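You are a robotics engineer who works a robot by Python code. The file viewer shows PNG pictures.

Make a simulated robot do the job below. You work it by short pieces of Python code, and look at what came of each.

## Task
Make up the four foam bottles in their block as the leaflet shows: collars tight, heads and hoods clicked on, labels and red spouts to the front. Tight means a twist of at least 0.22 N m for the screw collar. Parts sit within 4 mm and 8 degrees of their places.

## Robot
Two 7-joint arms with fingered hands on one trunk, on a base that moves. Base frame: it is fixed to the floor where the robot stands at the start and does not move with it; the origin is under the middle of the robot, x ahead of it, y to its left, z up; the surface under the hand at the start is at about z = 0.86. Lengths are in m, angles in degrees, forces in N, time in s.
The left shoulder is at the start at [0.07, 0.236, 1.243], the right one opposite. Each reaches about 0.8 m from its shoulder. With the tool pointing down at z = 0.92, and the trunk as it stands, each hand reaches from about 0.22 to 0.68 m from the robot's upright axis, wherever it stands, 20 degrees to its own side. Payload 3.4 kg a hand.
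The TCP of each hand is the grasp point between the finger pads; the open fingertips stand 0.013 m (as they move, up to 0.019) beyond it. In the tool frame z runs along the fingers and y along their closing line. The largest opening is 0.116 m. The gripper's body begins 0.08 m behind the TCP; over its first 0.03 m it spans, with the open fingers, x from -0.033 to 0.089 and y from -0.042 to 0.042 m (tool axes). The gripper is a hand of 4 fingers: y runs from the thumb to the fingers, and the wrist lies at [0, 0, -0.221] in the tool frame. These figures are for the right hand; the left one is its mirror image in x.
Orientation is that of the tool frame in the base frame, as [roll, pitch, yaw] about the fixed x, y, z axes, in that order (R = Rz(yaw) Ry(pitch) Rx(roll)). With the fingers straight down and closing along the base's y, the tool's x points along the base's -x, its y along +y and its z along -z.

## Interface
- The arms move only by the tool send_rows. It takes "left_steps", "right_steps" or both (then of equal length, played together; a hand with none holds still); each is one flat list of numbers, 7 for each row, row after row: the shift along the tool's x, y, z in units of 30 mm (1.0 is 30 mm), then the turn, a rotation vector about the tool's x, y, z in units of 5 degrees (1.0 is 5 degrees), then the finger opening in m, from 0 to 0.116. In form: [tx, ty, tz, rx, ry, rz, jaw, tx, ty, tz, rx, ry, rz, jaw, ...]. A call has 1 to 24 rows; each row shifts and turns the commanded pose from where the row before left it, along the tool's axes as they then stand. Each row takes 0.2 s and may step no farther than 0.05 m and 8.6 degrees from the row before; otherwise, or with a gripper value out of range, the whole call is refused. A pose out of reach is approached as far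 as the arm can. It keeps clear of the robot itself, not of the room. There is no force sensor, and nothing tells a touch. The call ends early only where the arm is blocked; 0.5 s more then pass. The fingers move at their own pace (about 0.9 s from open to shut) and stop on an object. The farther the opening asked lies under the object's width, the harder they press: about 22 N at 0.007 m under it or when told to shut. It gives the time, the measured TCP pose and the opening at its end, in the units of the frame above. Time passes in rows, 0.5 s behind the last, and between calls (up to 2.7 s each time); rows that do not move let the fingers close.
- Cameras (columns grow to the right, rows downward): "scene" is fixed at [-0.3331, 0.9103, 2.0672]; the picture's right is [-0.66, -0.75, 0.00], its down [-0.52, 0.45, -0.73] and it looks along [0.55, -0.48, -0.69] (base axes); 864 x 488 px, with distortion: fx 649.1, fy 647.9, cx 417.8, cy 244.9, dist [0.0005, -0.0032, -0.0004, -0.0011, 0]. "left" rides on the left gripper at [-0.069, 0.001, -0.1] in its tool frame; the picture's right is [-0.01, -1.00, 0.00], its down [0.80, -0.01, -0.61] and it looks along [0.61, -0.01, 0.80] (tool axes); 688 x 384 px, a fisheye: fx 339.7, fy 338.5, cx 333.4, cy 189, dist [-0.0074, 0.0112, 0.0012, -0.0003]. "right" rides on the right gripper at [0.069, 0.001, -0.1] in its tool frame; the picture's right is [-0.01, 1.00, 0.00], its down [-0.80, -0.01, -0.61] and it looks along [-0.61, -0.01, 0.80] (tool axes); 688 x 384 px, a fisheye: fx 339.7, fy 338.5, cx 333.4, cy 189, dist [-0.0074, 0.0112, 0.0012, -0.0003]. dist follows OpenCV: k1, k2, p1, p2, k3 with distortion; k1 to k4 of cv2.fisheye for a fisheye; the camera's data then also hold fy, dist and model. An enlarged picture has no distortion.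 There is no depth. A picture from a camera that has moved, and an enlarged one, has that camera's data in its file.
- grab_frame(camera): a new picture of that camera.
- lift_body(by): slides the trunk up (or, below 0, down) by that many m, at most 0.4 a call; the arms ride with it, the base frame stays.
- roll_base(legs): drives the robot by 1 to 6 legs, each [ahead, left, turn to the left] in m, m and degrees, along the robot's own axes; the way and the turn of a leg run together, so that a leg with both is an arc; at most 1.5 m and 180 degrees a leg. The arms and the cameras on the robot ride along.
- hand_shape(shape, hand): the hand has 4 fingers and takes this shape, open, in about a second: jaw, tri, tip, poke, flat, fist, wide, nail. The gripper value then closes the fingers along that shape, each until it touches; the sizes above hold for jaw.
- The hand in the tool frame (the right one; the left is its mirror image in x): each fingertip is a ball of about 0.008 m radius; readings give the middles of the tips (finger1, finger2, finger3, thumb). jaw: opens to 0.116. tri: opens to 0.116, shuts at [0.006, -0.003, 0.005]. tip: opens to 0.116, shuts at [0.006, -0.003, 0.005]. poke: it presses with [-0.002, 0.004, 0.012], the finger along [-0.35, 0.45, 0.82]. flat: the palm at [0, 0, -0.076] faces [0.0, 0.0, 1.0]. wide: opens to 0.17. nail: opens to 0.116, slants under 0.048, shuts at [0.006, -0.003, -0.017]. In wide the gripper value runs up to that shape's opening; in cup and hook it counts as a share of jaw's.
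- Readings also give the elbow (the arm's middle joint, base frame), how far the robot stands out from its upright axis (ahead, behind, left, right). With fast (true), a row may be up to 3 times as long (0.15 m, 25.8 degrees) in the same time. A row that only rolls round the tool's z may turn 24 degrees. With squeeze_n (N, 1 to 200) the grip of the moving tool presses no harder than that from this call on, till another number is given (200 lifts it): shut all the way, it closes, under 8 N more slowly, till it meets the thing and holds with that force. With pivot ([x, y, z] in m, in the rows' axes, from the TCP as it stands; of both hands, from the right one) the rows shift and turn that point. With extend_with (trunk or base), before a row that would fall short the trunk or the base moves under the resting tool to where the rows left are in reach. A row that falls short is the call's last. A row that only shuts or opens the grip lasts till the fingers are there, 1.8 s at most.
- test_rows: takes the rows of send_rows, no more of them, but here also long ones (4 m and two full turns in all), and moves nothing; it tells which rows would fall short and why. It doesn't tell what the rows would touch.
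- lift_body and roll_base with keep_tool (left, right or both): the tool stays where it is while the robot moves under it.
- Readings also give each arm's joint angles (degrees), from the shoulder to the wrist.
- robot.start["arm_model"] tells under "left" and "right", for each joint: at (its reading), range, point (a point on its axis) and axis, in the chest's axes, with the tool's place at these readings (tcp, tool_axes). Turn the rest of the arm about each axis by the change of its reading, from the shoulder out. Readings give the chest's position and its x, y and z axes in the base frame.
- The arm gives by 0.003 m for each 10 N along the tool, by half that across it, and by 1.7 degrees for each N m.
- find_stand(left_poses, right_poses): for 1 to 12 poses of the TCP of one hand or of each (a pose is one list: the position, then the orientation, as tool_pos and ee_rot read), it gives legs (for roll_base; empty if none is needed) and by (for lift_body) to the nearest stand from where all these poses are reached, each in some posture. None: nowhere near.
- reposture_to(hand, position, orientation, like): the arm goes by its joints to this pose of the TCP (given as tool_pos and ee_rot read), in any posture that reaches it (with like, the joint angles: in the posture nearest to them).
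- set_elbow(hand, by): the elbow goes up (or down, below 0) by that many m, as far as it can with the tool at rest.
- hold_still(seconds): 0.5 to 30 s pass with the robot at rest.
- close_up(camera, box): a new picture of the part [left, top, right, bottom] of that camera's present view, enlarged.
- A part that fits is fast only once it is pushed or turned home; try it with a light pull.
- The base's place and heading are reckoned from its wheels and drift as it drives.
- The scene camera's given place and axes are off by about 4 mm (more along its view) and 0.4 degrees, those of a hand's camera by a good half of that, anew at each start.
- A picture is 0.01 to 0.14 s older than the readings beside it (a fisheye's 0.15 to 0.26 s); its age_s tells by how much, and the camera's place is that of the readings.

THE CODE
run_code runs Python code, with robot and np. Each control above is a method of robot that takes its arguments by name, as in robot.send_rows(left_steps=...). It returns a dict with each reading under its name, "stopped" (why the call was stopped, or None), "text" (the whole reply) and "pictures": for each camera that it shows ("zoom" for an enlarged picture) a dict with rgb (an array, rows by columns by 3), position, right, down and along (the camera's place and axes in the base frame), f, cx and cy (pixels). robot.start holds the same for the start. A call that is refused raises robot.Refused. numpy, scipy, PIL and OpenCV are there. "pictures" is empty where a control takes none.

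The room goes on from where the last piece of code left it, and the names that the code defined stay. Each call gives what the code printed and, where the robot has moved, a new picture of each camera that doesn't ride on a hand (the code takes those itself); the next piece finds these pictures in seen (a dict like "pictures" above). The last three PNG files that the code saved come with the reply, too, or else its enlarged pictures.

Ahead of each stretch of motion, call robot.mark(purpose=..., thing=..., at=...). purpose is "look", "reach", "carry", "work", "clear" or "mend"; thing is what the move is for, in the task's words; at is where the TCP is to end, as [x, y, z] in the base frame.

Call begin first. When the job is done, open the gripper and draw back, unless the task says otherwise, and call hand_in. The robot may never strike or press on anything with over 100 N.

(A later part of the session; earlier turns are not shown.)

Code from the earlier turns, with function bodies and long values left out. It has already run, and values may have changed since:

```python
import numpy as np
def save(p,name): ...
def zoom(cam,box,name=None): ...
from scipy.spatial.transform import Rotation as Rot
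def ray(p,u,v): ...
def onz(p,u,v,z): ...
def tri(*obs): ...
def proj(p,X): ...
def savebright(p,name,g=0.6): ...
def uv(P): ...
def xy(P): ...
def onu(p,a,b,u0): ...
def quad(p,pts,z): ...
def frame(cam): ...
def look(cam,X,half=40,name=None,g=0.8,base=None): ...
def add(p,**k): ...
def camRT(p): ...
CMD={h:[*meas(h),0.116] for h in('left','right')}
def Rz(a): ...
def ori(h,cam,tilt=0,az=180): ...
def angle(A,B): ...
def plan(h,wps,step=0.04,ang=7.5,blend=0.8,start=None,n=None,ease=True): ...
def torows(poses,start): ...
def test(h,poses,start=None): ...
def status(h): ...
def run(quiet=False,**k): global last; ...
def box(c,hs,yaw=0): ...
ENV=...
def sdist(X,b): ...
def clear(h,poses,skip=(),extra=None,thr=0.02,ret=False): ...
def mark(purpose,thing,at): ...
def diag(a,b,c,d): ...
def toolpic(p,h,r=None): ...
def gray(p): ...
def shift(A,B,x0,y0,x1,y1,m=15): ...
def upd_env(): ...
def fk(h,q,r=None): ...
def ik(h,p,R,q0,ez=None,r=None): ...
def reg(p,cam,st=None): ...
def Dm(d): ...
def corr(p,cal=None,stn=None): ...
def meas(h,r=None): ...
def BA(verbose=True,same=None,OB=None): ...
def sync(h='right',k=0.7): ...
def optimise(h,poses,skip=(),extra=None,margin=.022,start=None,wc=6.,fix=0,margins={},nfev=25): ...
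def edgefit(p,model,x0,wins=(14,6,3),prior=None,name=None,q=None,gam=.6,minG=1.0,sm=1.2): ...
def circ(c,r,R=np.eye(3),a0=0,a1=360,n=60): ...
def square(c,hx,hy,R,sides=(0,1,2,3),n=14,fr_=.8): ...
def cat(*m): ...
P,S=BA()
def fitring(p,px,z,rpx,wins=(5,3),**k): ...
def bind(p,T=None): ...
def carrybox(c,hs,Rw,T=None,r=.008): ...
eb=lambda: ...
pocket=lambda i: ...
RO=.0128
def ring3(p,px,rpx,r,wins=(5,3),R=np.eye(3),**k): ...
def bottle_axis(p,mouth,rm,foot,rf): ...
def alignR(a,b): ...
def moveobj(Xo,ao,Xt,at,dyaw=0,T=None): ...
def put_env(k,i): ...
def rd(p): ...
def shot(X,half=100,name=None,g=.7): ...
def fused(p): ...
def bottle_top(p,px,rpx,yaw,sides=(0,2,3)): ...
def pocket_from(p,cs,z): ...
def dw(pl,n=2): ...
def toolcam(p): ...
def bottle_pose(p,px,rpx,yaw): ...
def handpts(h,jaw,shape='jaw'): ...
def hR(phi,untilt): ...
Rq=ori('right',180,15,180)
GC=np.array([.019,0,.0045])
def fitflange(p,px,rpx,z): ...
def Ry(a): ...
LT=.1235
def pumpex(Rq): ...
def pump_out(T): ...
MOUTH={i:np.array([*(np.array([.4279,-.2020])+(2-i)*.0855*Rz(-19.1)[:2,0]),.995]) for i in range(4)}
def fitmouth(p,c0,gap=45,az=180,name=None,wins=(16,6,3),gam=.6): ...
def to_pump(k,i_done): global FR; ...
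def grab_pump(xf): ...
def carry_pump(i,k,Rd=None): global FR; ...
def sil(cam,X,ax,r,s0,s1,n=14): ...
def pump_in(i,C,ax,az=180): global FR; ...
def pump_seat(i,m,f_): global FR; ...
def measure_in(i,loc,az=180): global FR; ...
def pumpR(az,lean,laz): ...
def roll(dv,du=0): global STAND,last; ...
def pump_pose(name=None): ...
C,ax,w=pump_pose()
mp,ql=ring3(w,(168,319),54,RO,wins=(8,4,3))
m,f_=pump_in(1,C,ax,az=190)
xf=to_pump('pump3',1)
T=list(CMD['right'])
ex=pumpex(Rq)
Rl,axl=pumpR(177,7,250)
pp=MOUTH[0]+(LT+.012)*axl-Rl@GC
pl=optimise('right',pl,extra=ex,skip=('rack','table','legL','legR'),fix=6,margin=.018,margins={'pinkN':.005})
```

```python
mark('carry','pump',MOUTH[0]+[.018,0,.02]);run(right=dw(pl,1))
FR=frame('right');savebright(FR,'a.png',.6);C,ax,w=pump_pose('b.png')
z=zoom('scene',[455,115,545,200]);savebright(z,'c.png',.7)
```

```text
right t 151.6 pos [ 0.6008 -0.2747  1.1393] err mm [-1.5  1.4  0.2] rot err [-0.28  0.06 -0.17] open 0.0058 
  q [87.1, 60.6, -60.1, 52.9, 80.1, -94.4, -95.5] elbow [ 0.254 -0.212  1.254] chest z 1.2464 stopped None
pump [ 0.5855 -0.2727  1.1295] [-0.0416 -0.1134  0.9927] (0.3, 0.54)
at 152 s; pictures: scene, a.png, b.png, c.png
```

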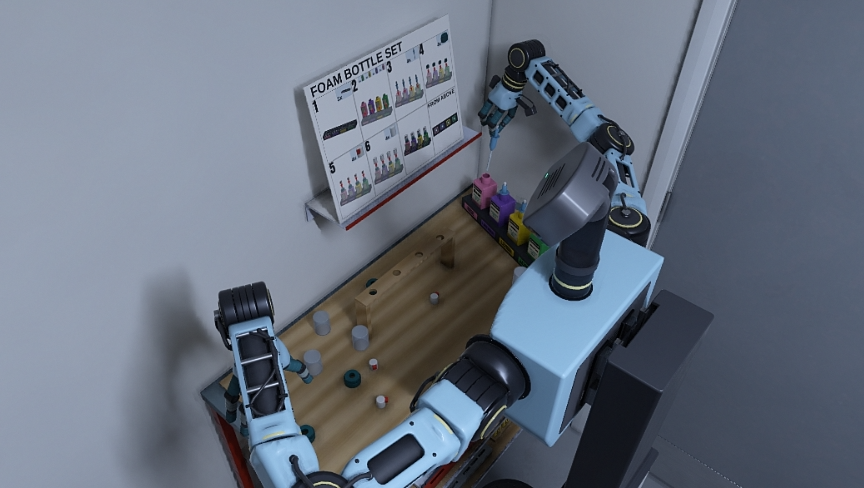

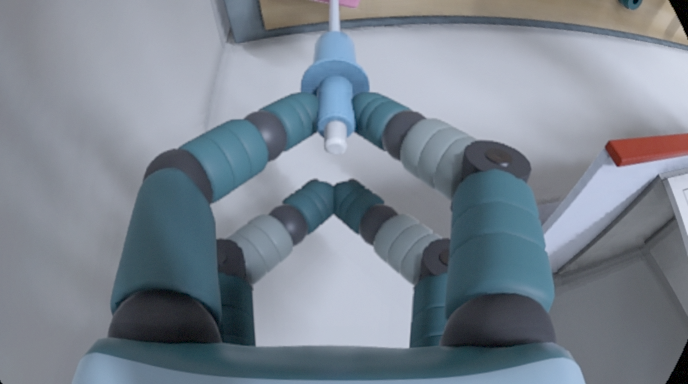

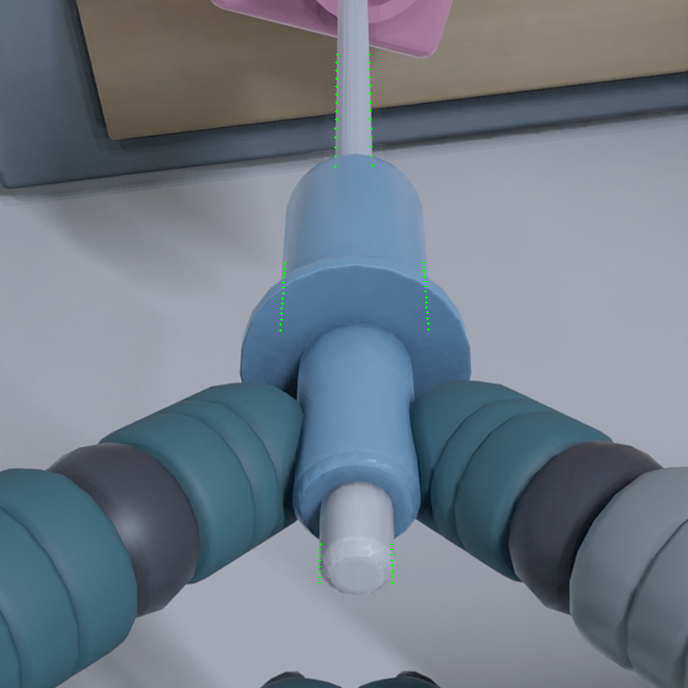

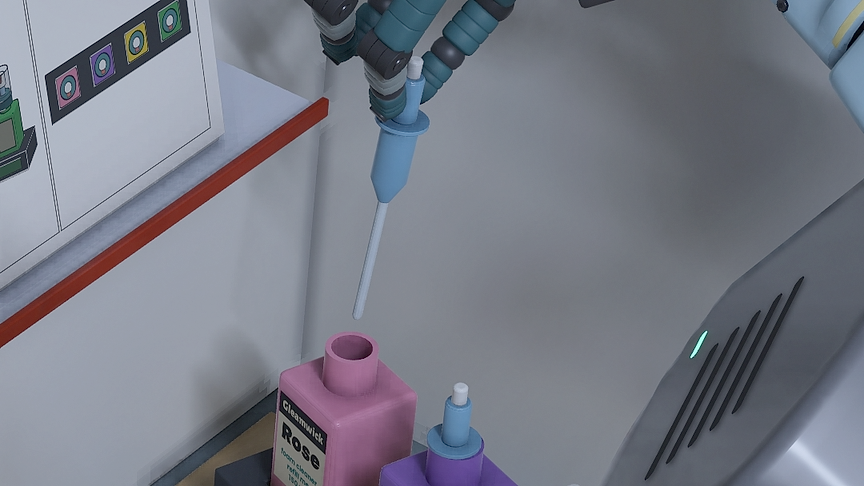

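```python
z=reg(z,'scene');qs=corr(z);qw=corr(w)
mo=uv(onz(qs,352,347,.995));offs=MOUTH[0]-mo;print('scene sees mouth at',mo,'offset',offs)
qs['position']=qs['position']+xy(offs)
o1,d1=ray(qw,357,570);o2,d2=ray(qw,353,5);nrm=np.cross(d1,d2)
def onplane(px):
    o,d=ray(qs,*px);return uv(o+d*((o1-o)@nrm)/(d@nrm))
top,tip=onplane((415,61)),onplane((358,317));print(top,tip,np.linalg.norm(top-tip),uv(tri((qs,415,61),(qw,357,570))[0]),tri((qs,415,61),(qw,357,570))[1])
ax=(top-tip)/np.linalg.norm(top-tip);print(ax,axl,'pinch',pp+Rl@GC)
```

```text
scene sees mouth at [ 0.5871 -0.2572  0.995 ] offset [ 0.004  -0.0015 -0.0002]
[ 0.5823 -0.2747  1.1497] [ 0.5896 -0.2592  1.0128] 0.13793076945153573 [ 0.5819 -0.2747  1.1493] [0.0006, 0.0006]
[-0.0534 -0.1124  0.9922] [-0.0417 -0.1145  0.9925] pinch [ 0.5854 -0.2742  1.1293]
at 152 s; pictures: none, as the robot has not moved
```

```python
top=(top+np.array([0.5819,-0.2747,1.1493]))/2;C=top-.0195*ax;T=list(CMD['right']);loc=T[1].T@(C-T[0]);W=[]
for L,f in ((.128,1),(.108,.95),(.088,.55),(.0645,0)):
    at=np.array([0,0,1.])*(1-f)+ax*f;at/=np.linalg.norm(at);p_,R_=moveobj(C,ax,MOUTH[0]+L*at,at,T=T);W.append((p_,R_,None,.018))
pl=plan('right',W,blend=.5);clear('right',pl)
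run(right=dw(pl));m,f_=measure_in(0,loc,177)
z=zoom('scene',[460,135,530,200]);savebright(z,'c.png',.7)
```

```text
clear: {}
right t 153.3 pos [ 0.611  -0.2605  1.069 ] err mm [0.3 0.8 1.5] rot err [-0.17  0.23 -0.09] open 0.0058 
  q [78.8, 59.9, -62.7, 59.1, 75.9, -87.7, -90.3] elbow [ 0.258 -0.213  1.227] chest z 1.2464 stopped None
mouth [ 0.5979 -0.2579  0.9764] (2.47, 0.19) flange [ 0.5906 -0.2587  1.049 ] (0.6, 0.9) pinch [ 0.5911 -0.2587  1.0593]
at 153 s; pictures: scene, b.png, a.png, c.png
```

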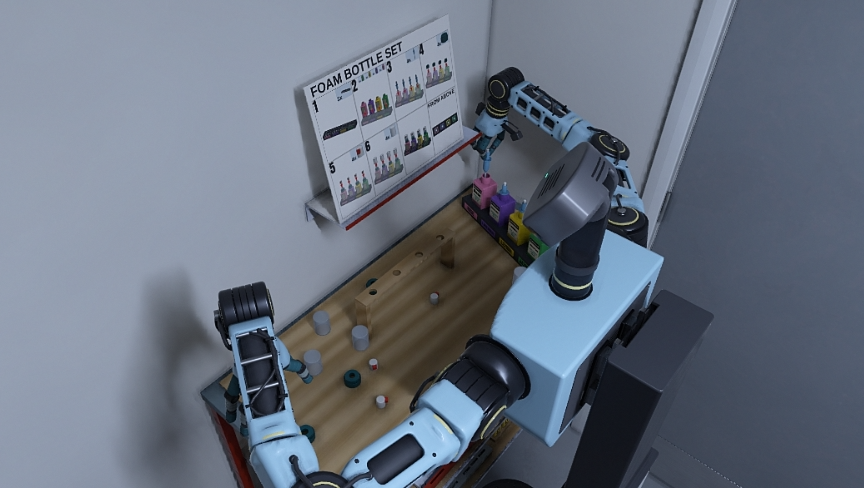

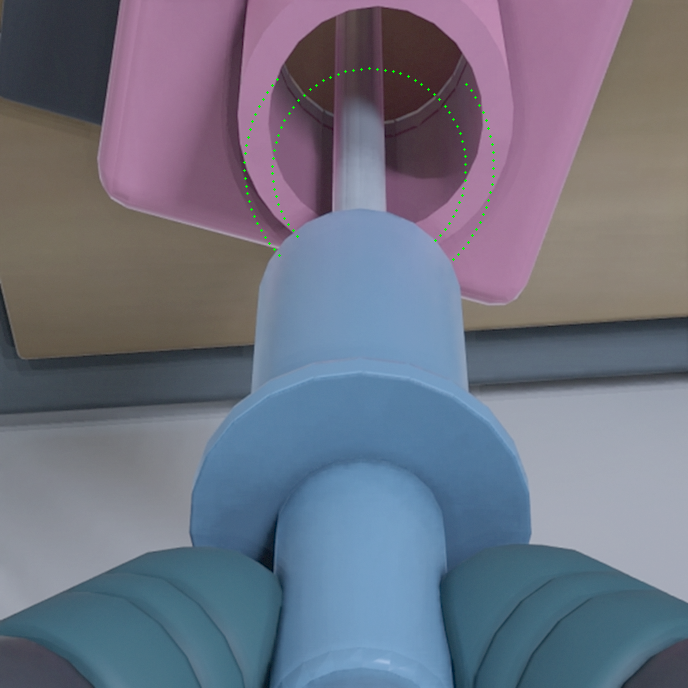

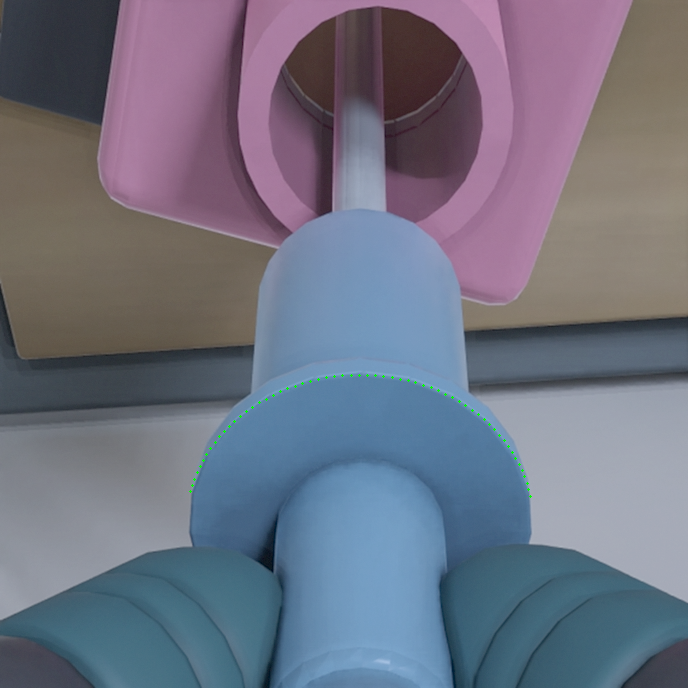

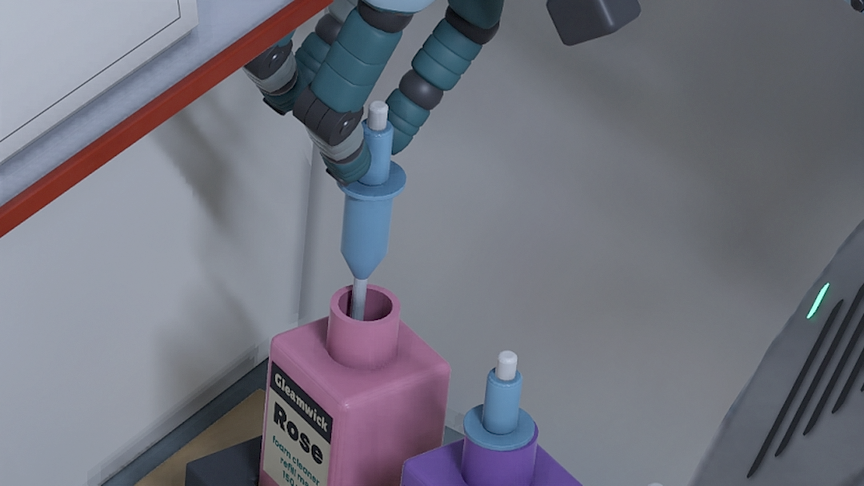

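```python
w=bind(shot(MOUTH[0]+[0,0,.03],60));c0=uv(onz(corr(w),377,132,.9935))
m,ql=fitmouth(w,c0,az=177,name='b.png',wins=(10,4,3));print(c0,m,ql,f_)
assert ql[1]>.7 and np.linalg.norm((f_-m)[:2])<.007
m[2]=max(m[2],.993);pump_seat(0,m,f_)
```

```text
[ 0.5867 -0.2567  0.9935] [ 0.5879 -0.2569  0.989 ] (0.24, 0.96) [ 0.5906 -0.2587  1.049 ]
right t 155.0 pos [ 0.6069 -0.2572  1.0171] err mm [-1.1  2.3  4.5] rot err [-0.09 -0.07 -0.07] open 0.0059 
  q [74.4, 61.7, -67.1, 61.3, 78.8, -80.0, -89.0] elbow [ 0.251 -0.219  1.213] chest z 1.244 stopped None
at 155 s; pictures: scene, b.png, c.png
```

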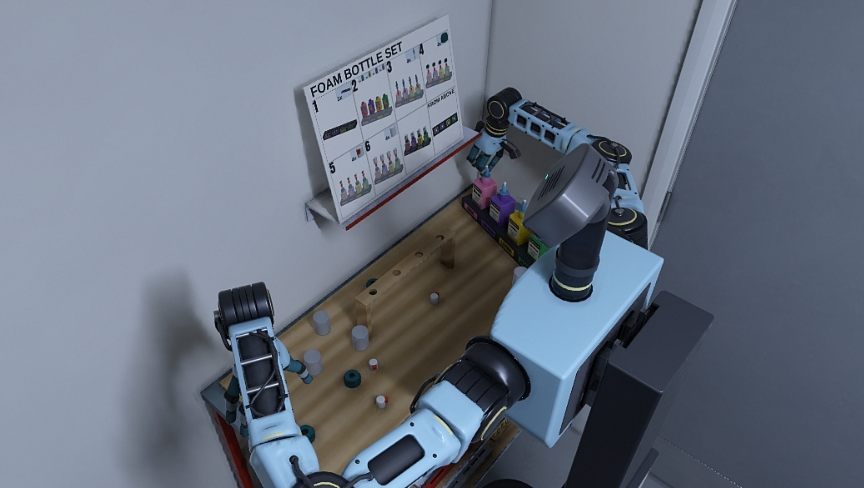

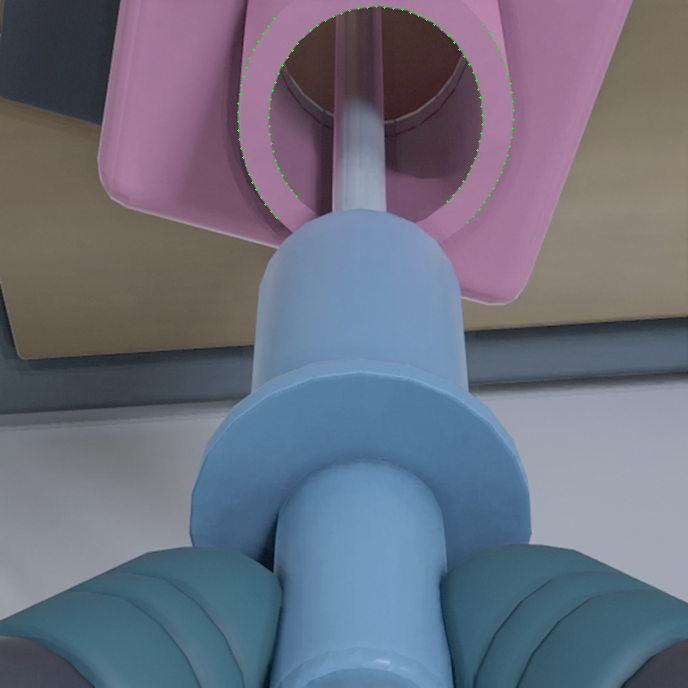

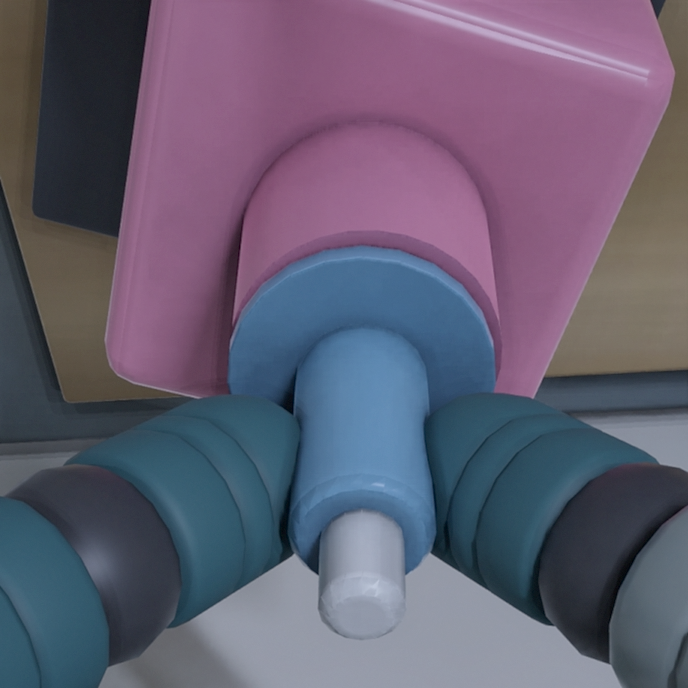

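```python
ENV['in0']=box([*MOUTH[0][:2],1.012],[.006,.006,.016]);MOUTH[0][:2]=[.5885,-.2565]
for i in range(4): MOUTH[i][2]=.9937
P['collC']=xy([.6244,.5468,.892]);upd=lambda k,hs,z:ENV.__setitem__(k,box([*uv(P[k])[:2],z],hs))
upd('collC',[.018,.018,.013],.88);P['hood4']=xy([.3427,-.0862,.915]);upd('hood4',[.019,.019,.024],.892)
CA=uv(P['collA'])
for cam in (225,240,255,270):
    b=clear('right',[(np.array([*CA[:2],z_]),ori('right',cam),.05) for z_ in (.883,.9,.93)],ret=True);print(cam,{k:v[:2] for k,v in b.items() if v[0]<.025})
q=ik('right',np.array([*MOUTH[1][:2],1.0]),ori('right',250),[70,80,-70,90,90,-80,-150],1.23)[0];print(q.round(0))
q=ik('right',np.array([*MOUTH[0][:2],1.0]),ori('right',245),[70,60,-70,40,90,-80,-150],1.23)[0];print(q.round(0))
```

```text
225 {'table': (0.001, 0), 'collA': (0.0095, 0), 'headB': (0.0017, 0), 'hood1': (0.0125, 0)}
240 {'table': (0.001, 0), 'collA': (0.006, 0), 'headA': (0.0225, 0), 'headB': (0.0113, 0), 'hood1': (0.0136, 0), 'hood2': (0.0159, 0)}
255 {'table': (0.001, 0), 'collA': (0.0034, 0), 'headA': (0.0229, 0), 'headB': (0.0212, 0), 'hood1': (0.0227, 0), 'hood2': (0.0078, 0)}
270 {'table': (0.001, 0), 'collA': (0.0058, 0), 'headB': (0.0193, 0), 'hood2': (0.0082, 0)}
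[  80.   73.  -82.   81.   87.  -89. -152.]
[  85.   51.  -85.   42.   87.  -89. -164.]
at 155 s; pictures: none, as the robot has not moved
```

```python
Rc=ori('right',248);pre=np.array([*CA[:2],.945])
c=list(CMD['right']);o=(c[0],c[1],.034)
pl=plan('right',[(o[0]+[-.004,-.002,.045],None,None,.03),([.52,-.245,1.07],None,None),([.43,-.1,1.07],ori('right',200,6,190),None),([.43,.25,1.03],ori('right',240),None),(pre+[0,-.01,.03],Rc,None),(pre,Rc,None,.025)],start=o,blend=1.,step=.047)
pl=[o]+optimise('right',pl,start=o,fix=2,margin=.018,margins={'in0':.006,'pinkN':.003});clear('right',pl);print(len(pl),test('right',pl))
mark('reach','collar',[*CA[:2],.883]);run(right=pl)
last=robot.hand_shape(shape='jaw',hand='right');CMD['right'][2]=.116;status('right')
FR=frame('right');savebright(FR,'a.png',.6);w33=bind(shot([*CA[:2],.885],60,'b.png',.5))
z=zoom('scene',[460,160,560,270]);savebright(z,'c.png',.7)
```

```text
max step 0.047 6.7 rows 20
clear: {'pinkN': (0.0035, 0, [0.019, 0.025, 0.005]), 'in0': (0.0076, 1, [0.019, 0.025, 0.005])}
21 every row is in reach
right fingertips at the last pose, as now bent (base frame): [[0.379, 0.44, 0.941], [0.394, 0.476, 0.941], [0.404, 0.473, 0.941], [0.4, 0.435, 0.941]]
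right t 161.4 pos [0.4549 0.393  0.9463] err mm [ 0.1 -3.7  1.3] rot err [-0.35 -0.07 -0.21] open 0.0351 
  q [74.3, -13.7, -85.6, 62.0, 72.5, -90.0, -82.6] elbow [0.347 0.105 1.176] chest z 1.2466 stopped None
right t 162.3 pos [0.4546 0.3927 0.9465] err mm [-0.2 -4.   1.5] rot err [-0.35 -0.07 -0.21] open 0.1159 
  q [74.4, -13.6, -85.6, 62.1, 72.5, -90.1, -82.5] elbow [0.351 0.104 1.18 ] chest z 1.2466 stopped None
at 162 s; pictures: scene, a.png, b.png, c.png
```

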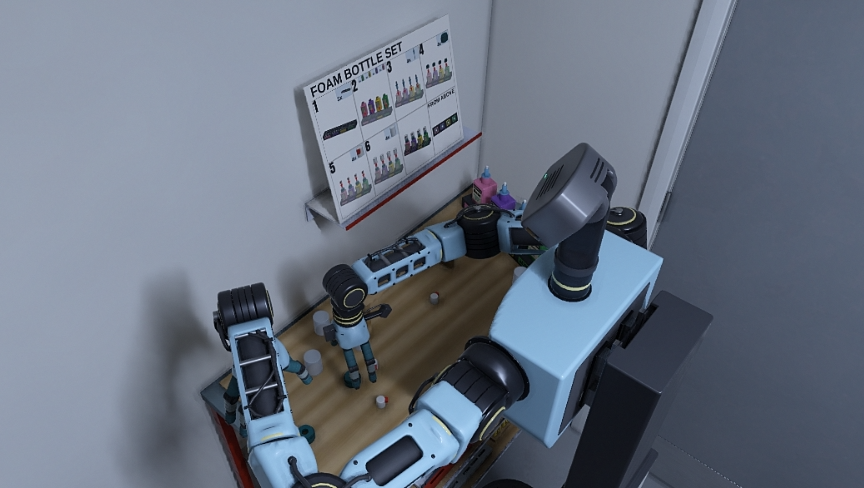

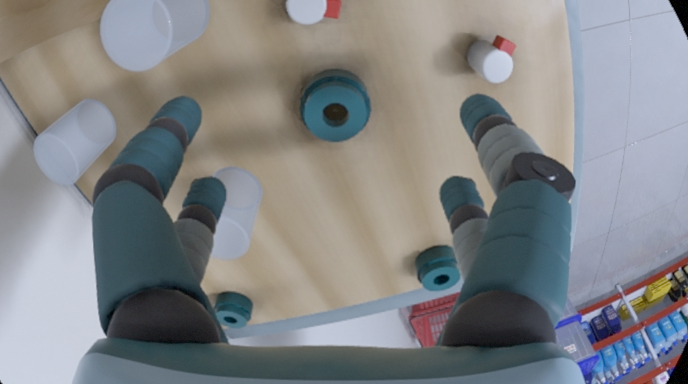

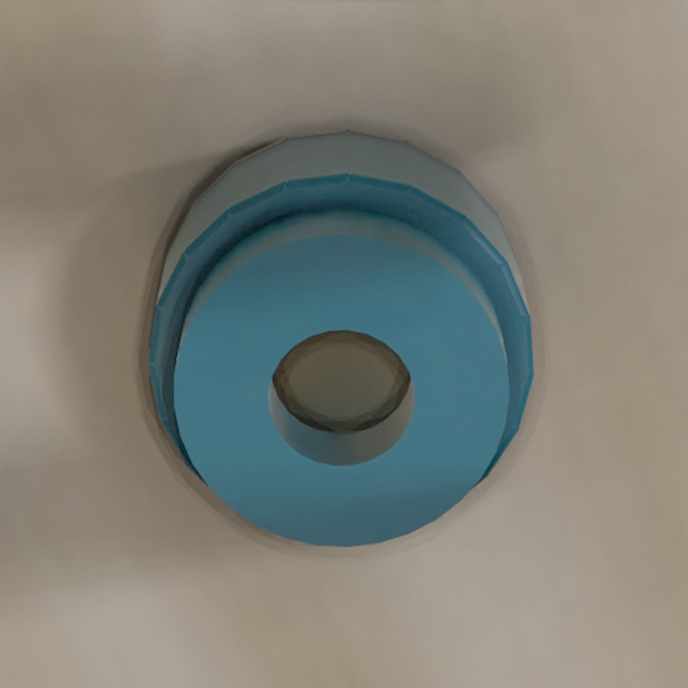

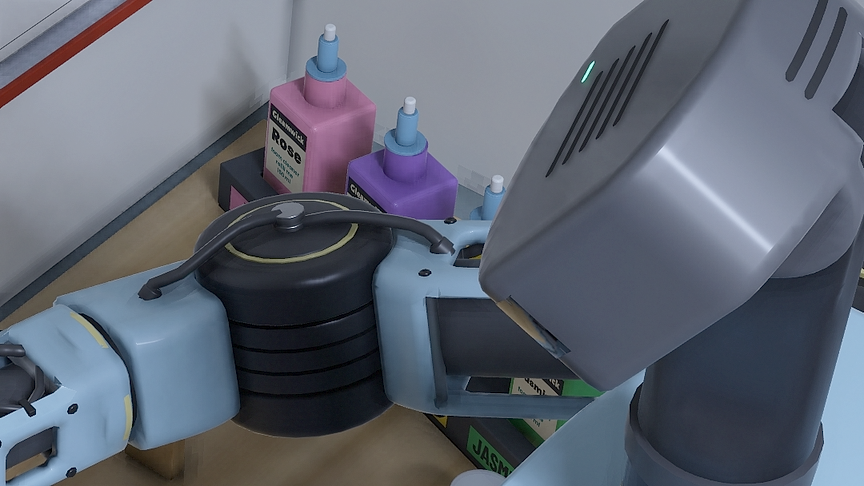

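```python
ZC=.8905
xo,ql=fitring(w33,(342,390),ZC,167,a0=-10,a1=150);print('top',xo,ql)
xh,ql=fitring(w33,(342,397),ZC,73);print('hole',xh,ql)
q=corr(w33);cc=xh[:2];dn=np.array([np.cos(np.radians(248)),np.sin(np.radians(248))])
def heightat(px,r):
    o,d=ray(q,*px);o=uv(o);d=uv(d);t=(r-(o[:2]-cc)@dn)/(d[:2]@dn);return (o+t*d)[2]
for zs in (.882,.884,.886): print(zs,np.linalg.norm(onz(q,149,365,zs)-onz(q,534,365,zs))/2)
print('upper foot',heightat((345,208),xo[2]),'ring top',heightat((348,174),.0182),'ring foot',heightat((348,131),.0182))
```

```text
top [0.4551 0.4023 0.0156] (0.17, 0.98)
hole [0.4551 0.4023 0.0068] (0.16, 0.97)
0.882 0.01873674437064559
0.884 0.01850674166811189
0.886 0.018276738965578156
upper foot 0.88382548192054 ring top 0.8822549630859973 ring foot 0.8698542516389499
at 162 s; pictures: none, as the robot has not moved
```

```python
gp=np.array([*cc,.8838]);c=CMD['right']
pl=[(c[0],c[1],.048)]+plan('right',[(gp+[0,0,.03],Rc,None,.025),(gp,Rc,None,.018)],start=(c[0],c[1],.048))
run(right=dw(pl));print(last['right_fingertips'])
FR=frame('right');w34=bind(shot([*cc,.885],90,'b.png',.5))
def collar_top(w,c0,z,az):
    return edgefit(w,lambda x:cat(circ([x[0],x[1],z],x[2],a0=az+95,a1=az+265),circ([x[0],x[1],z],x[3])),[c0[0],c0[1],.0156,.0068],wins=(18,8,3))
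for z_ in (.888,.8905,.893): print(z_,collar_top(w33,cc,z_,248),collar_top(w34,cc,z_,248))
```

```text
right t 165.1 pos [0.4554 0.4025 0.8853] err mm [0.3 0.2 1.5] rot err [-0.35 -0.07 -0.21] open 0.047 
  q [68.2, -18.3, -89.5, 51.6, 68.9, -83.2, -86.5] elbow [0.33  0.124 1.152] chest z 1.2466 stopped None
[[0.0191, 0.032, 0.005], [-0.0188, 0.0319, 0.0049], [-0.0184, -0.0324, 0.0051], [0.0181, -0.0317, 0.0051]]
0.888 (array([0.4555, 0.4034, 0.0159, 0.0069]), (0.16, 0.96)) (array([0.4551, 0.4017, 0.0145, 0.0045]), (1.64, 0.38))
0.8905 (array([0.4551, 0.4023, 0.0156, 0.0068]), (0.16, 0.96)) (array([0.455 , 0.4013, 0.0142, 0.0047]), (2.43, 0.28))
0.893 (array([0.4547, 0.4012, 0.0154, 0.0067]), (0.16, 0.96)) (array([0.4545, 0.4029, 0.014 , 0.0078]), (1.91, 0.23))
at 165 s; pictures: scene, b.png
```

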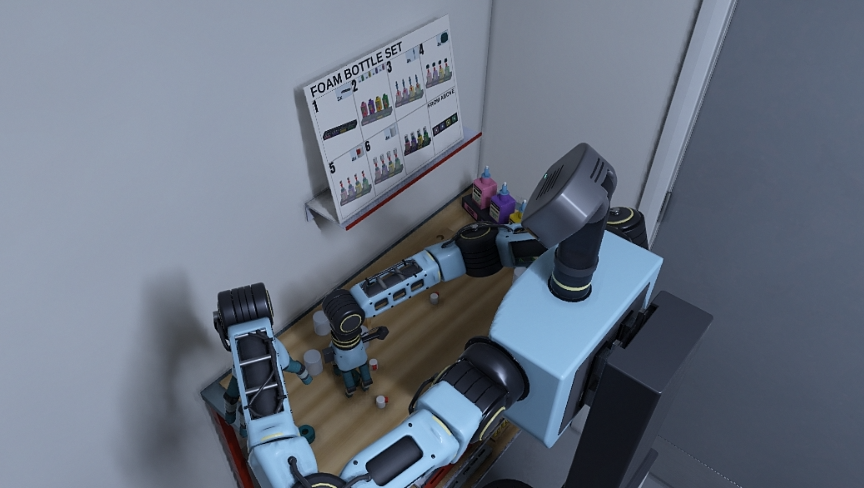

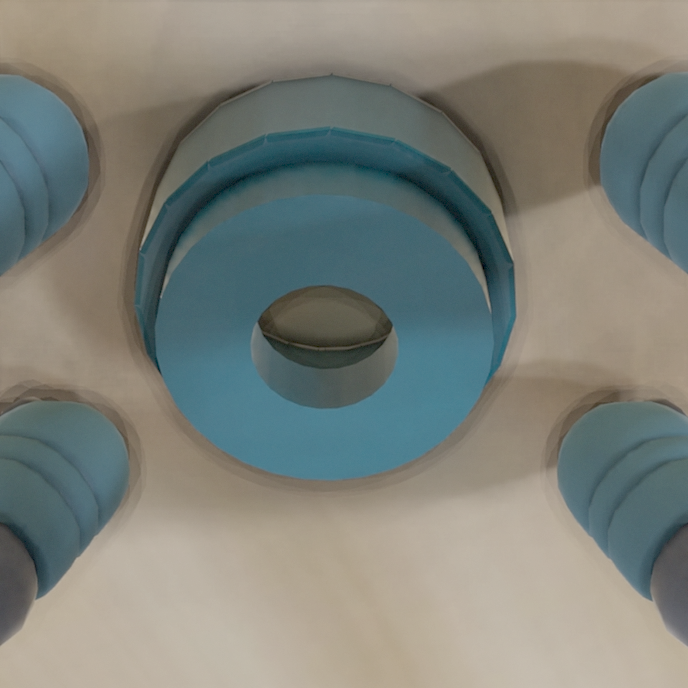

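```python
def collar3(w,px,rpx,az,RCO=.0156,RCH=.0068,R=np.eye(3),name=None):
    q=corr(w);o,d=ray(q,*px);dep=RCH*q['f']/rpx;c=uv(o+d*dep/(d@q['along']))
    return edgefit(w,lambda x:cat(circ(x,RCO,R,a0=az+80,a1=az+280),circ(x,RCH,R)),c,wins=(8,4,3),name=name)
for z_ in (.888,.8905,.893): print(z_,collar_top(w34,uv(onz(corr(w34),324,346,z_)),z_,248))
c3,ql=collar3(w34,(324,346),73.5,248);print(c3,ql)
```

```text
0.888 (array([0.4548, 0.3985, 0.0159, 0.0069]), (0.2, 0.97))
0.8905 (array([0.4541, 0.397 , 0.0155, 0.0067]), (0.2, 0.97))
0.893 (array([0.4534, 0.3955, 0.0151, 0.0066]), (0.2, 0.97))
[0.4543 0.3975 0.8897] (0.25, 0.98)
at 165 s; pictures: none, as the robot has not moved
```

```python
RCO,RCH=.01572,.00683
gp=np.array([.4545,.3978,.883])
run(right=[(gp,Rc,.048),(gp,Rc,.048),(gp,Rc,0.),(gp,Rc,0.),(gp,Rc,0.)],squeeze_n=12);print(last['right_fingertips'])
FR=frame('right');savebright(FR,'a.png',.6);w35=bind(shot([*gp[:2],.885],90,'b.png',.5))
```

```text
right t 168.0 pos [0.4557 0.4001 0.8842] err mm [1.2 2.3 1.2] rot err [-0.35 -0.07 -0.21] open 0.012 
  q [69.3, -17.2, -91.1, 53.2, 70.8, -82.5, -85.7] elbow [0.337 0.122 1.157] chest z 1.2454 stopped None
[[0.0192, 0.0153, 0.0041], [-0.019, 0.0128, 0.0027], [-0.0192, -0.0124, 0.0045], [0.0181, -0.0079, 0.003]]
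at 168 s; pictures: scene, a.png, b.png
```

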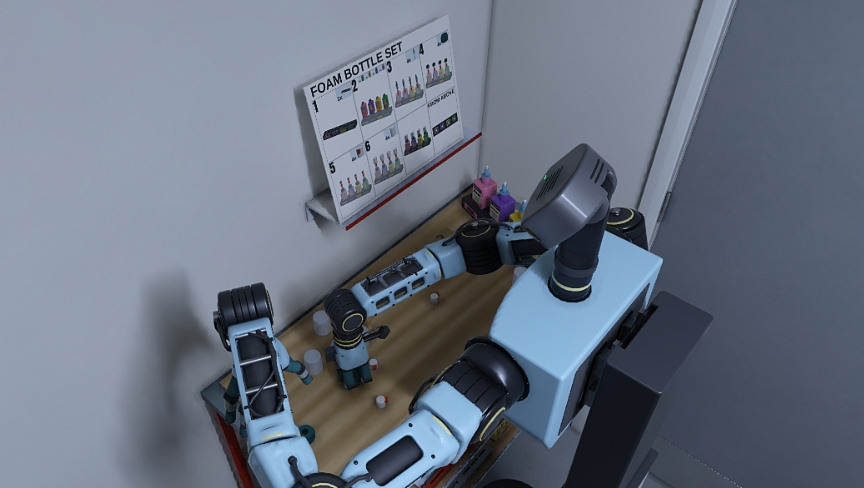

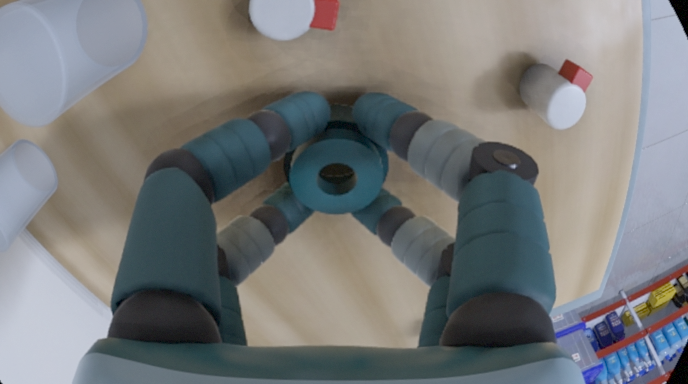

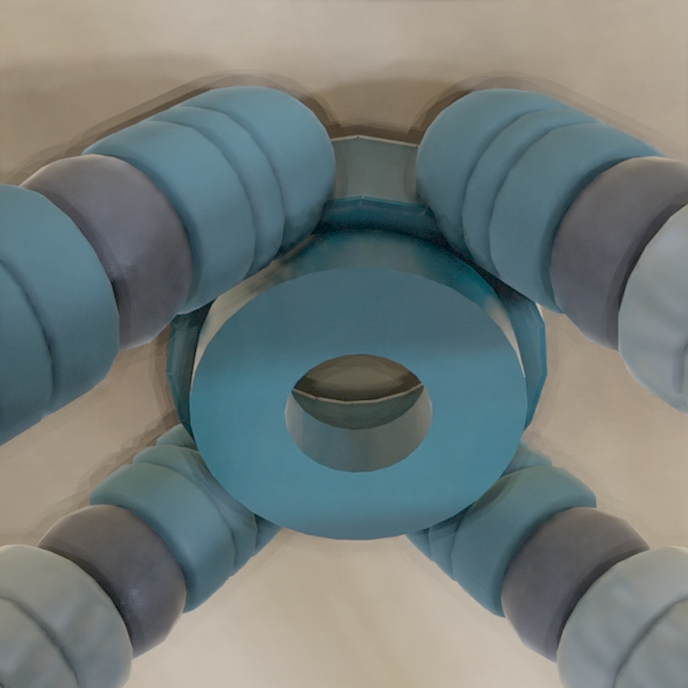

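```python
def collar_pose(w,c0,name=None,wins=(10,5,3),ax0=None):
    R0=np.eye(3) if ax0 is None else alignR([0,0,1],ax0)
    def model(x):
        R=Rot.from_rotvec([x[3]*20,x[4]*20,0]).as_matrix()@R0;return cat(circ(x[:3],RCO,R,n=90),circ(x[:3],RCH,R))
    x,ql=edgefit(w,model,[*c0,0,0],wins=wins,name=name,gam=.5);ax=Rot.from_rotvec([x[3]*20,x[4]*20,0]).as_matrix()@R0[:,2]
    T=CMD['right'];print('collar top',x[:3],'axis',ax,ql,'in tool',T[1].T@(x[:3]-T[0]),T[1].T@ax);return x[:3],ax
cA,axA=collar_pose(w34,[.4545,.3978,.889])
cT,axT=collar_pose(w35,uv(onz(corr(w35),358,411,.889)),'b.png')
```

```text
collar top [0.4545 0.398  0.8888] axis [-0.0008 -0.007   1.    ] (0.18, 0.95) in tool [-0.0002  0.     -0.0058] [ 0.0068 -0.0019 -1.    ]
collar top [0.4525 0.3983 0.8912] axis [-0.0119  0.0134  0.9998] (0.21, 0.95) in tool [ 0.0003  0.0021 -0.0082] [-0.008   0.0161 -0.9998]
at 168 s; pictures: b.png
```

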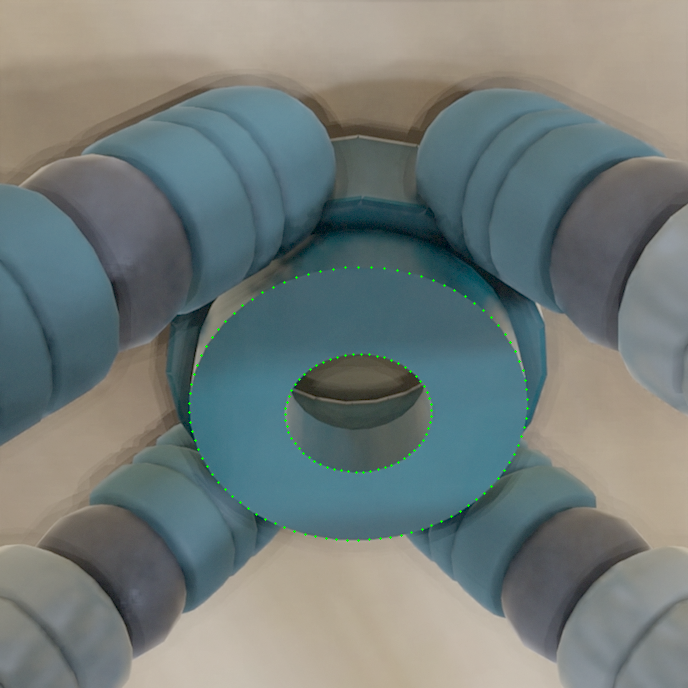

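```python
T=list(CMD['right']);del ENV['collA'];CL=T[1].T@(cT-T[0]);AL=T[1].T@axT
def collar_ex(): return np.array([[*(CL-AL*.012+[.011*np.cos(a),.011*np.sin(a),0]),.01] for a in np.arange(0,6.28,.78)])
def collar_at(top,cam,up=(0,0,1.)):
    R=ori('right',cam);R=alignR(R@AL,up)@R;return np.array(top)-R@CL,R
MOUTH[1][:2]=[.5088,-.2298]
pp,R2=collar_at([*MOUTH[1][:2],1.0265+.0215+.008],258)
pl=plan('right',[(T[0]+[0,0,.06],None,None,.03),([.42,.25,1.02],None,None),([.43,-.08,1.075],R2,None),(pp+[-.02,.02,.018],R2,None,.035),(pp,R2,None,.012)],blend=1.,step=.047)
pl=optimise('right',pl,extra=collar_ex(),fix=2,margin=.018,margins={'in1':.004});clear('right',pl,extra=collar_ex());print(test('right',pl))
mark('carry','collar',pp-[0,0,.05]);run(right=dw(pl))
FR=frame('right');savebright(FR,'a.png',.6);w36=bind(shot([*MOUTH[1][:2],1.0],80,'b.png',.6))
z=zoom('scene',[465,140,545,220]);savebright(z,'c.png',.7)
```

```text
max step 0.046 1.4 rows 21
clear: {'table': (0.0157, 0, [-0.019, -0.008, 0.005]), 'headB': (0.0165, 0, [0.019, -0.008, 0.005]), 'in1': (0.0061, 20, [-0.008, -0.006, 0.004])}
every row is in reach
right fingertips at the last pose, as now bent (base frame): [[0.522, -0.174, 1.045], [0.527, -0.136, 1.046], [0.553, -0.138, 1.045], [0.545, -0.176, 1.046]]
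right t 174.1 pos [ 0.5104 -0.2298  1.0485] err mm [-0.4  0.1  0.8] rot err [-0.26  0.03 -0.01] open 0.0117 
  q [76.7, 72.0, -68.7, 79.7, 84.9, -98.5, -161.2] elbow [ 0.211 -0.241  1.232] chest z 1.248 stopped None
at 174 s; pictures: scene, a.png, b.png, c.png
```

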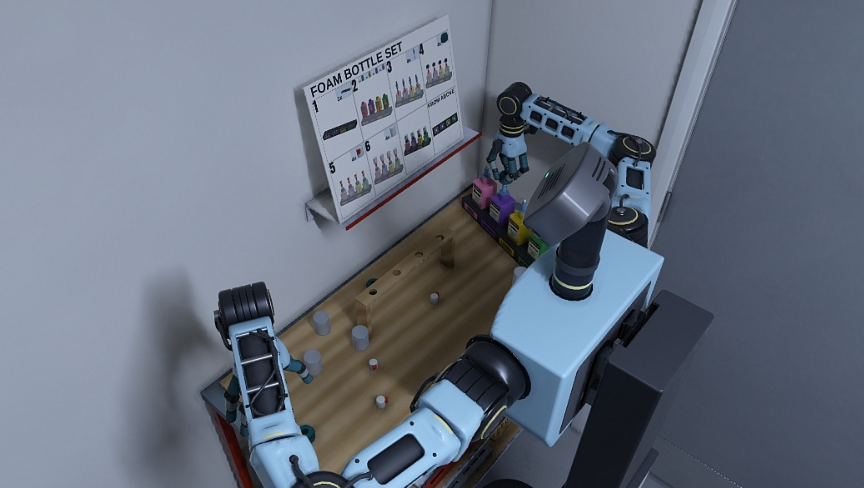

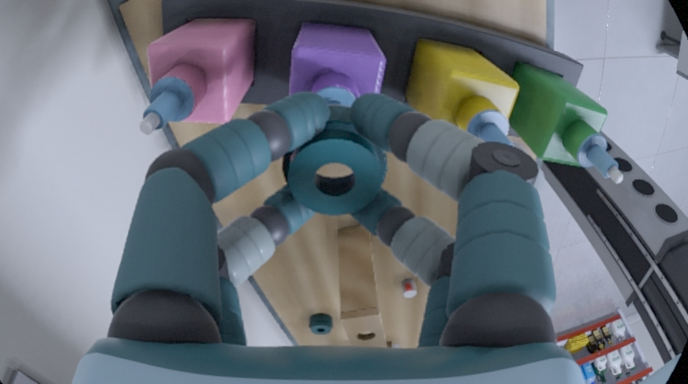

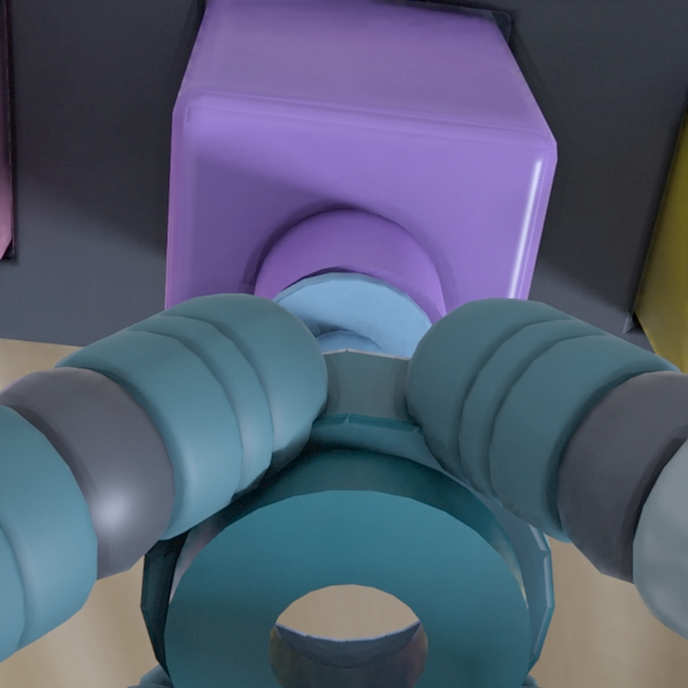

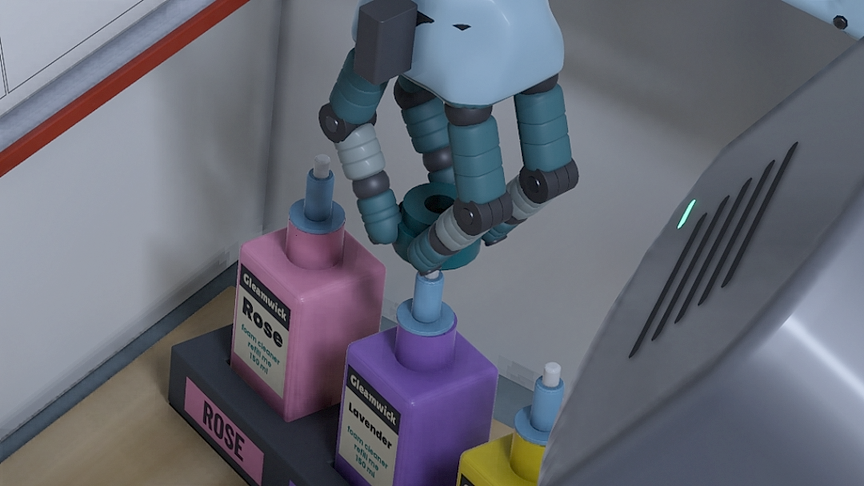

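```python
def neck_under(w,c0,az,zoff=0,name=None):
    zs=.9712+zoff;zf=.9957+zoff
    n_,q1=edgefit(w,lambda x:circ([x[0],x[1],zs],RO,a0=az-70,a1=az+70),c0[:2],wins=(16,6,3),name=name)
    f_,q2=edgefit(w,lambda x:circ([x[0],x[1],zf],.0124,a0=az-50,a1=az+50),n_,wins=(12,5,3))
    print('neck foot',n_,q1,'flange',f_,q2);return n_,f_
n_,f_=neck_under(w36,MOUTH[1],258,-.0008,'a.png')
T=CMD['right'];w37=bind(shot(T[0],90));cT,axT=collar_pose(w37,T[0]+T[1]@CL,'b.png')
z=reg(z,'scene');qs=corr(z)
for nm,px,z_ in [('stem rose',(322,160),1.0265),('stem lem',(553,368),1.0265),('flange lav',(426,314),.9957),('flange rose',(317,213),.9957)]: print(nm,uv(onz(qs,*px,z_)))
```

```text
neck foot [ 0.5094 -0.2271] (1.43, 0.53) flange [ 0.5098 -0.2275] (0.63, 0.62)
collar top [ 0.5094 -0.2299  1.0563] axis [ 0.0108 -0.0133  0.9999] (0.29, 0.95) in tool [ 0.0003  0.0014 -0.0086] [ 0.0027  0.0028 -1.    ]
stem rose [ 0.5869 -0.2568  1.0265]
stem lem [ 0.4279 -0.2025  1.0265]
flange lav [ 0.509  -0.2311  0.9957]
flange rose [ 0.5881 -0.2586  0.9957]
at 174 s; pictures: a.png, b.png
```

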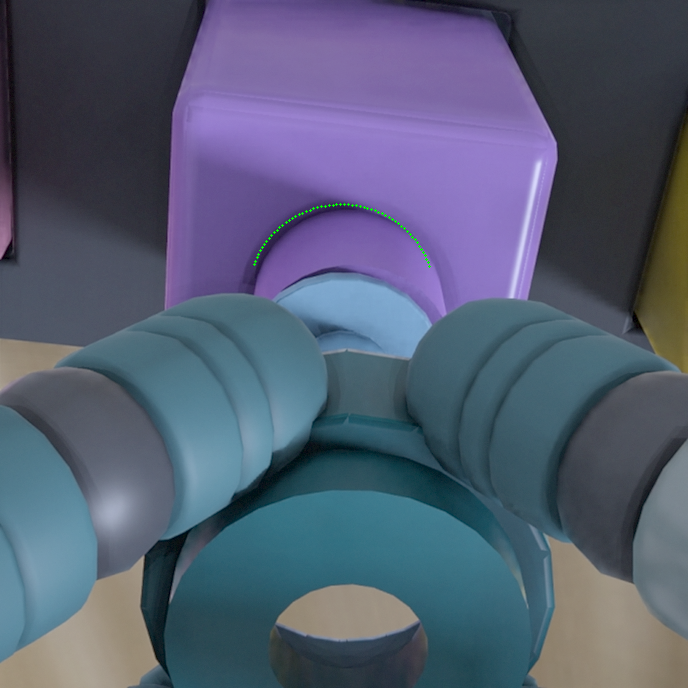

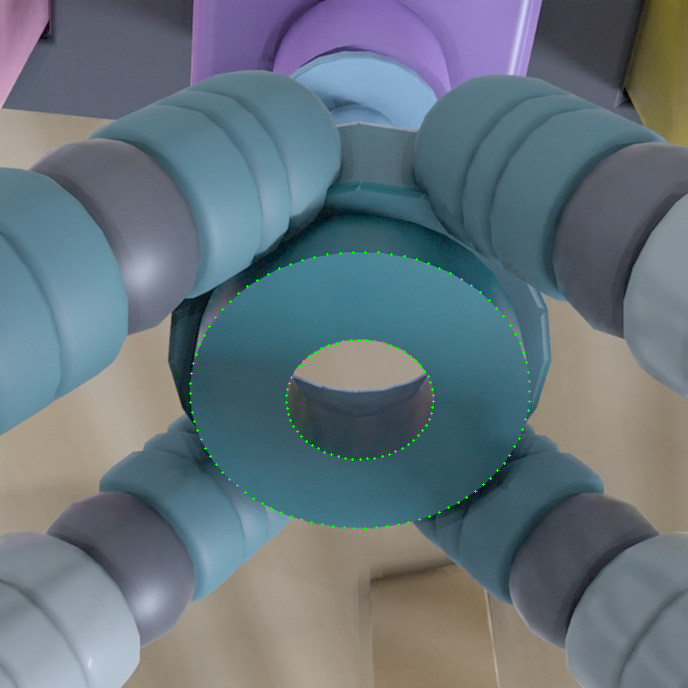

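```python
CL=T[1].T@(cT-T[0]);AL=np.array([0,0,-1.])
p0,R0=collar_at([.5091,-.2272,1.052],258);p1,_=collar_at([.5091,-.2272,1.0265],258)
run(right=dw([(p0,R0,0.)]+plan('right',[(p1,None,None,.009)],start=(p0,R0,0.),ease=False)))
FR=frame('right');T=CMD['right'];w38=bind(shot(T[0],100));cT,axT=collar_pose(w38,T[0]+T[1]@CL,'b.png')
```

```text
right t 176.0 pos [ 0.5109 -0.2258  1.0193] err mm [0.3 1.4 1.4] rot err [-0.02 -0.1   0.09] open 0.0112 
  q [73.2, 72.8, -69.5, 81.7, 84.4, -93.4, -160.1] elbow [ 0.204 -0.24   1.228] chest z 1.248 stopped None
collar top [ 0.5091 -0.227   1.0263] axis [-0.0038  0.0095  0.9999] (0.19, 0.94) in tool [ 0.0001  0.0015 -0.0084] [-0.0085  0.0057 -0.9999]
at 176 s; pictures: scene, b.png
```

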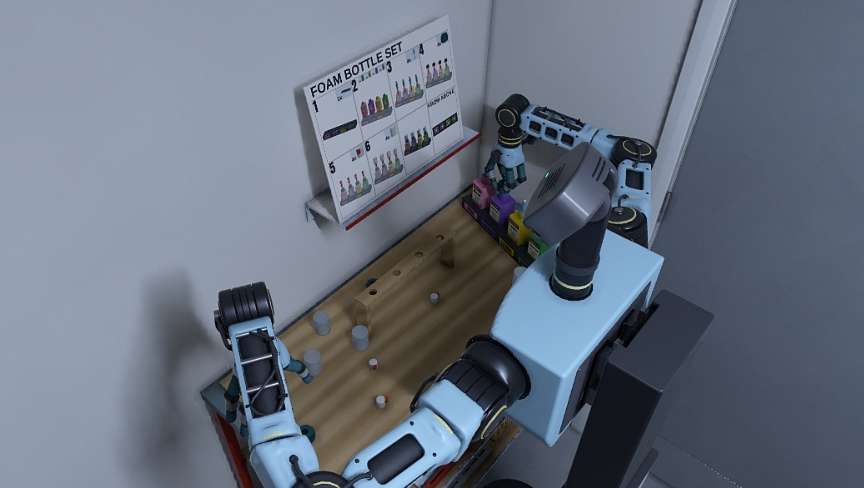

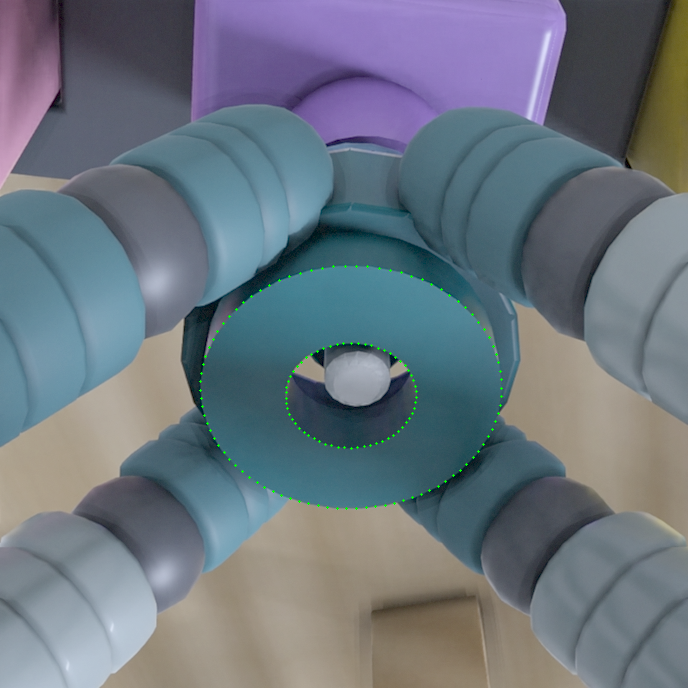

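```python
n_,q1=edgefit(w38,lambda x:circ([x[0],x[1],.9712-.0012],RO,a0=258-45,a1=258+45),[.508,-.2272],wins=(8,4,3));print(n_,q1,'stem',uv(onz(corr(w38),358,381,1.025)))
cx=np.array([.5083,-.2275])
p0,R0=collar_at([*cx,1.024],258);p1,_=collar_at([*cx,1.009],258)
run(right=dw([(p0,R0,0.)]+plan('right',[(p1,None,None,.004)],start=(p0,R0,0.),ease=False),1));print(last['right_fingertips'])
FR=frame('right');T=CMD['right'];w39=bind(shot(T[0],100));cT,axT=collar_pose(w39,T[0]+T[1]@CL,'b.png')
z=zoom('scene',[470,160,540,220]);savebright(z,'c.png',.7)
```

```text
[ 0.5069 -0.2275] (0.27, 0.78) stem [ 0.5081 -0.228   1.025 ]
right t 177.3 pos [ 0.5108 -0.2258  1.0154] err mm [ 1.   1.8 15. ] rot err [-0.32 -0.55 -0.01] open 0.0124 
  q [72.2, 73.0, -69.5, 81.9, 84.2, -92.1, -160.1] elbow [ 0.203 -0.241  1.226] chest z 1.246 stopped None
[[0.0184, 0.0124, 0.0019], [-0.019, 0.011, 0.0027], [-0.0193, -0.0138, 0.0044], [0.0198, -0.0079, 0.0032]]
collar top [ 0.5091 -0.2272  1.0102] axis [0.017  0.026  0.9995] (0.19, 0.89) in tool [-0.0002  0.0007 -0.0098] [-0.029  -0.0112 -0.9995]
at 177 s; pictures: scene, b.png, c.png
```

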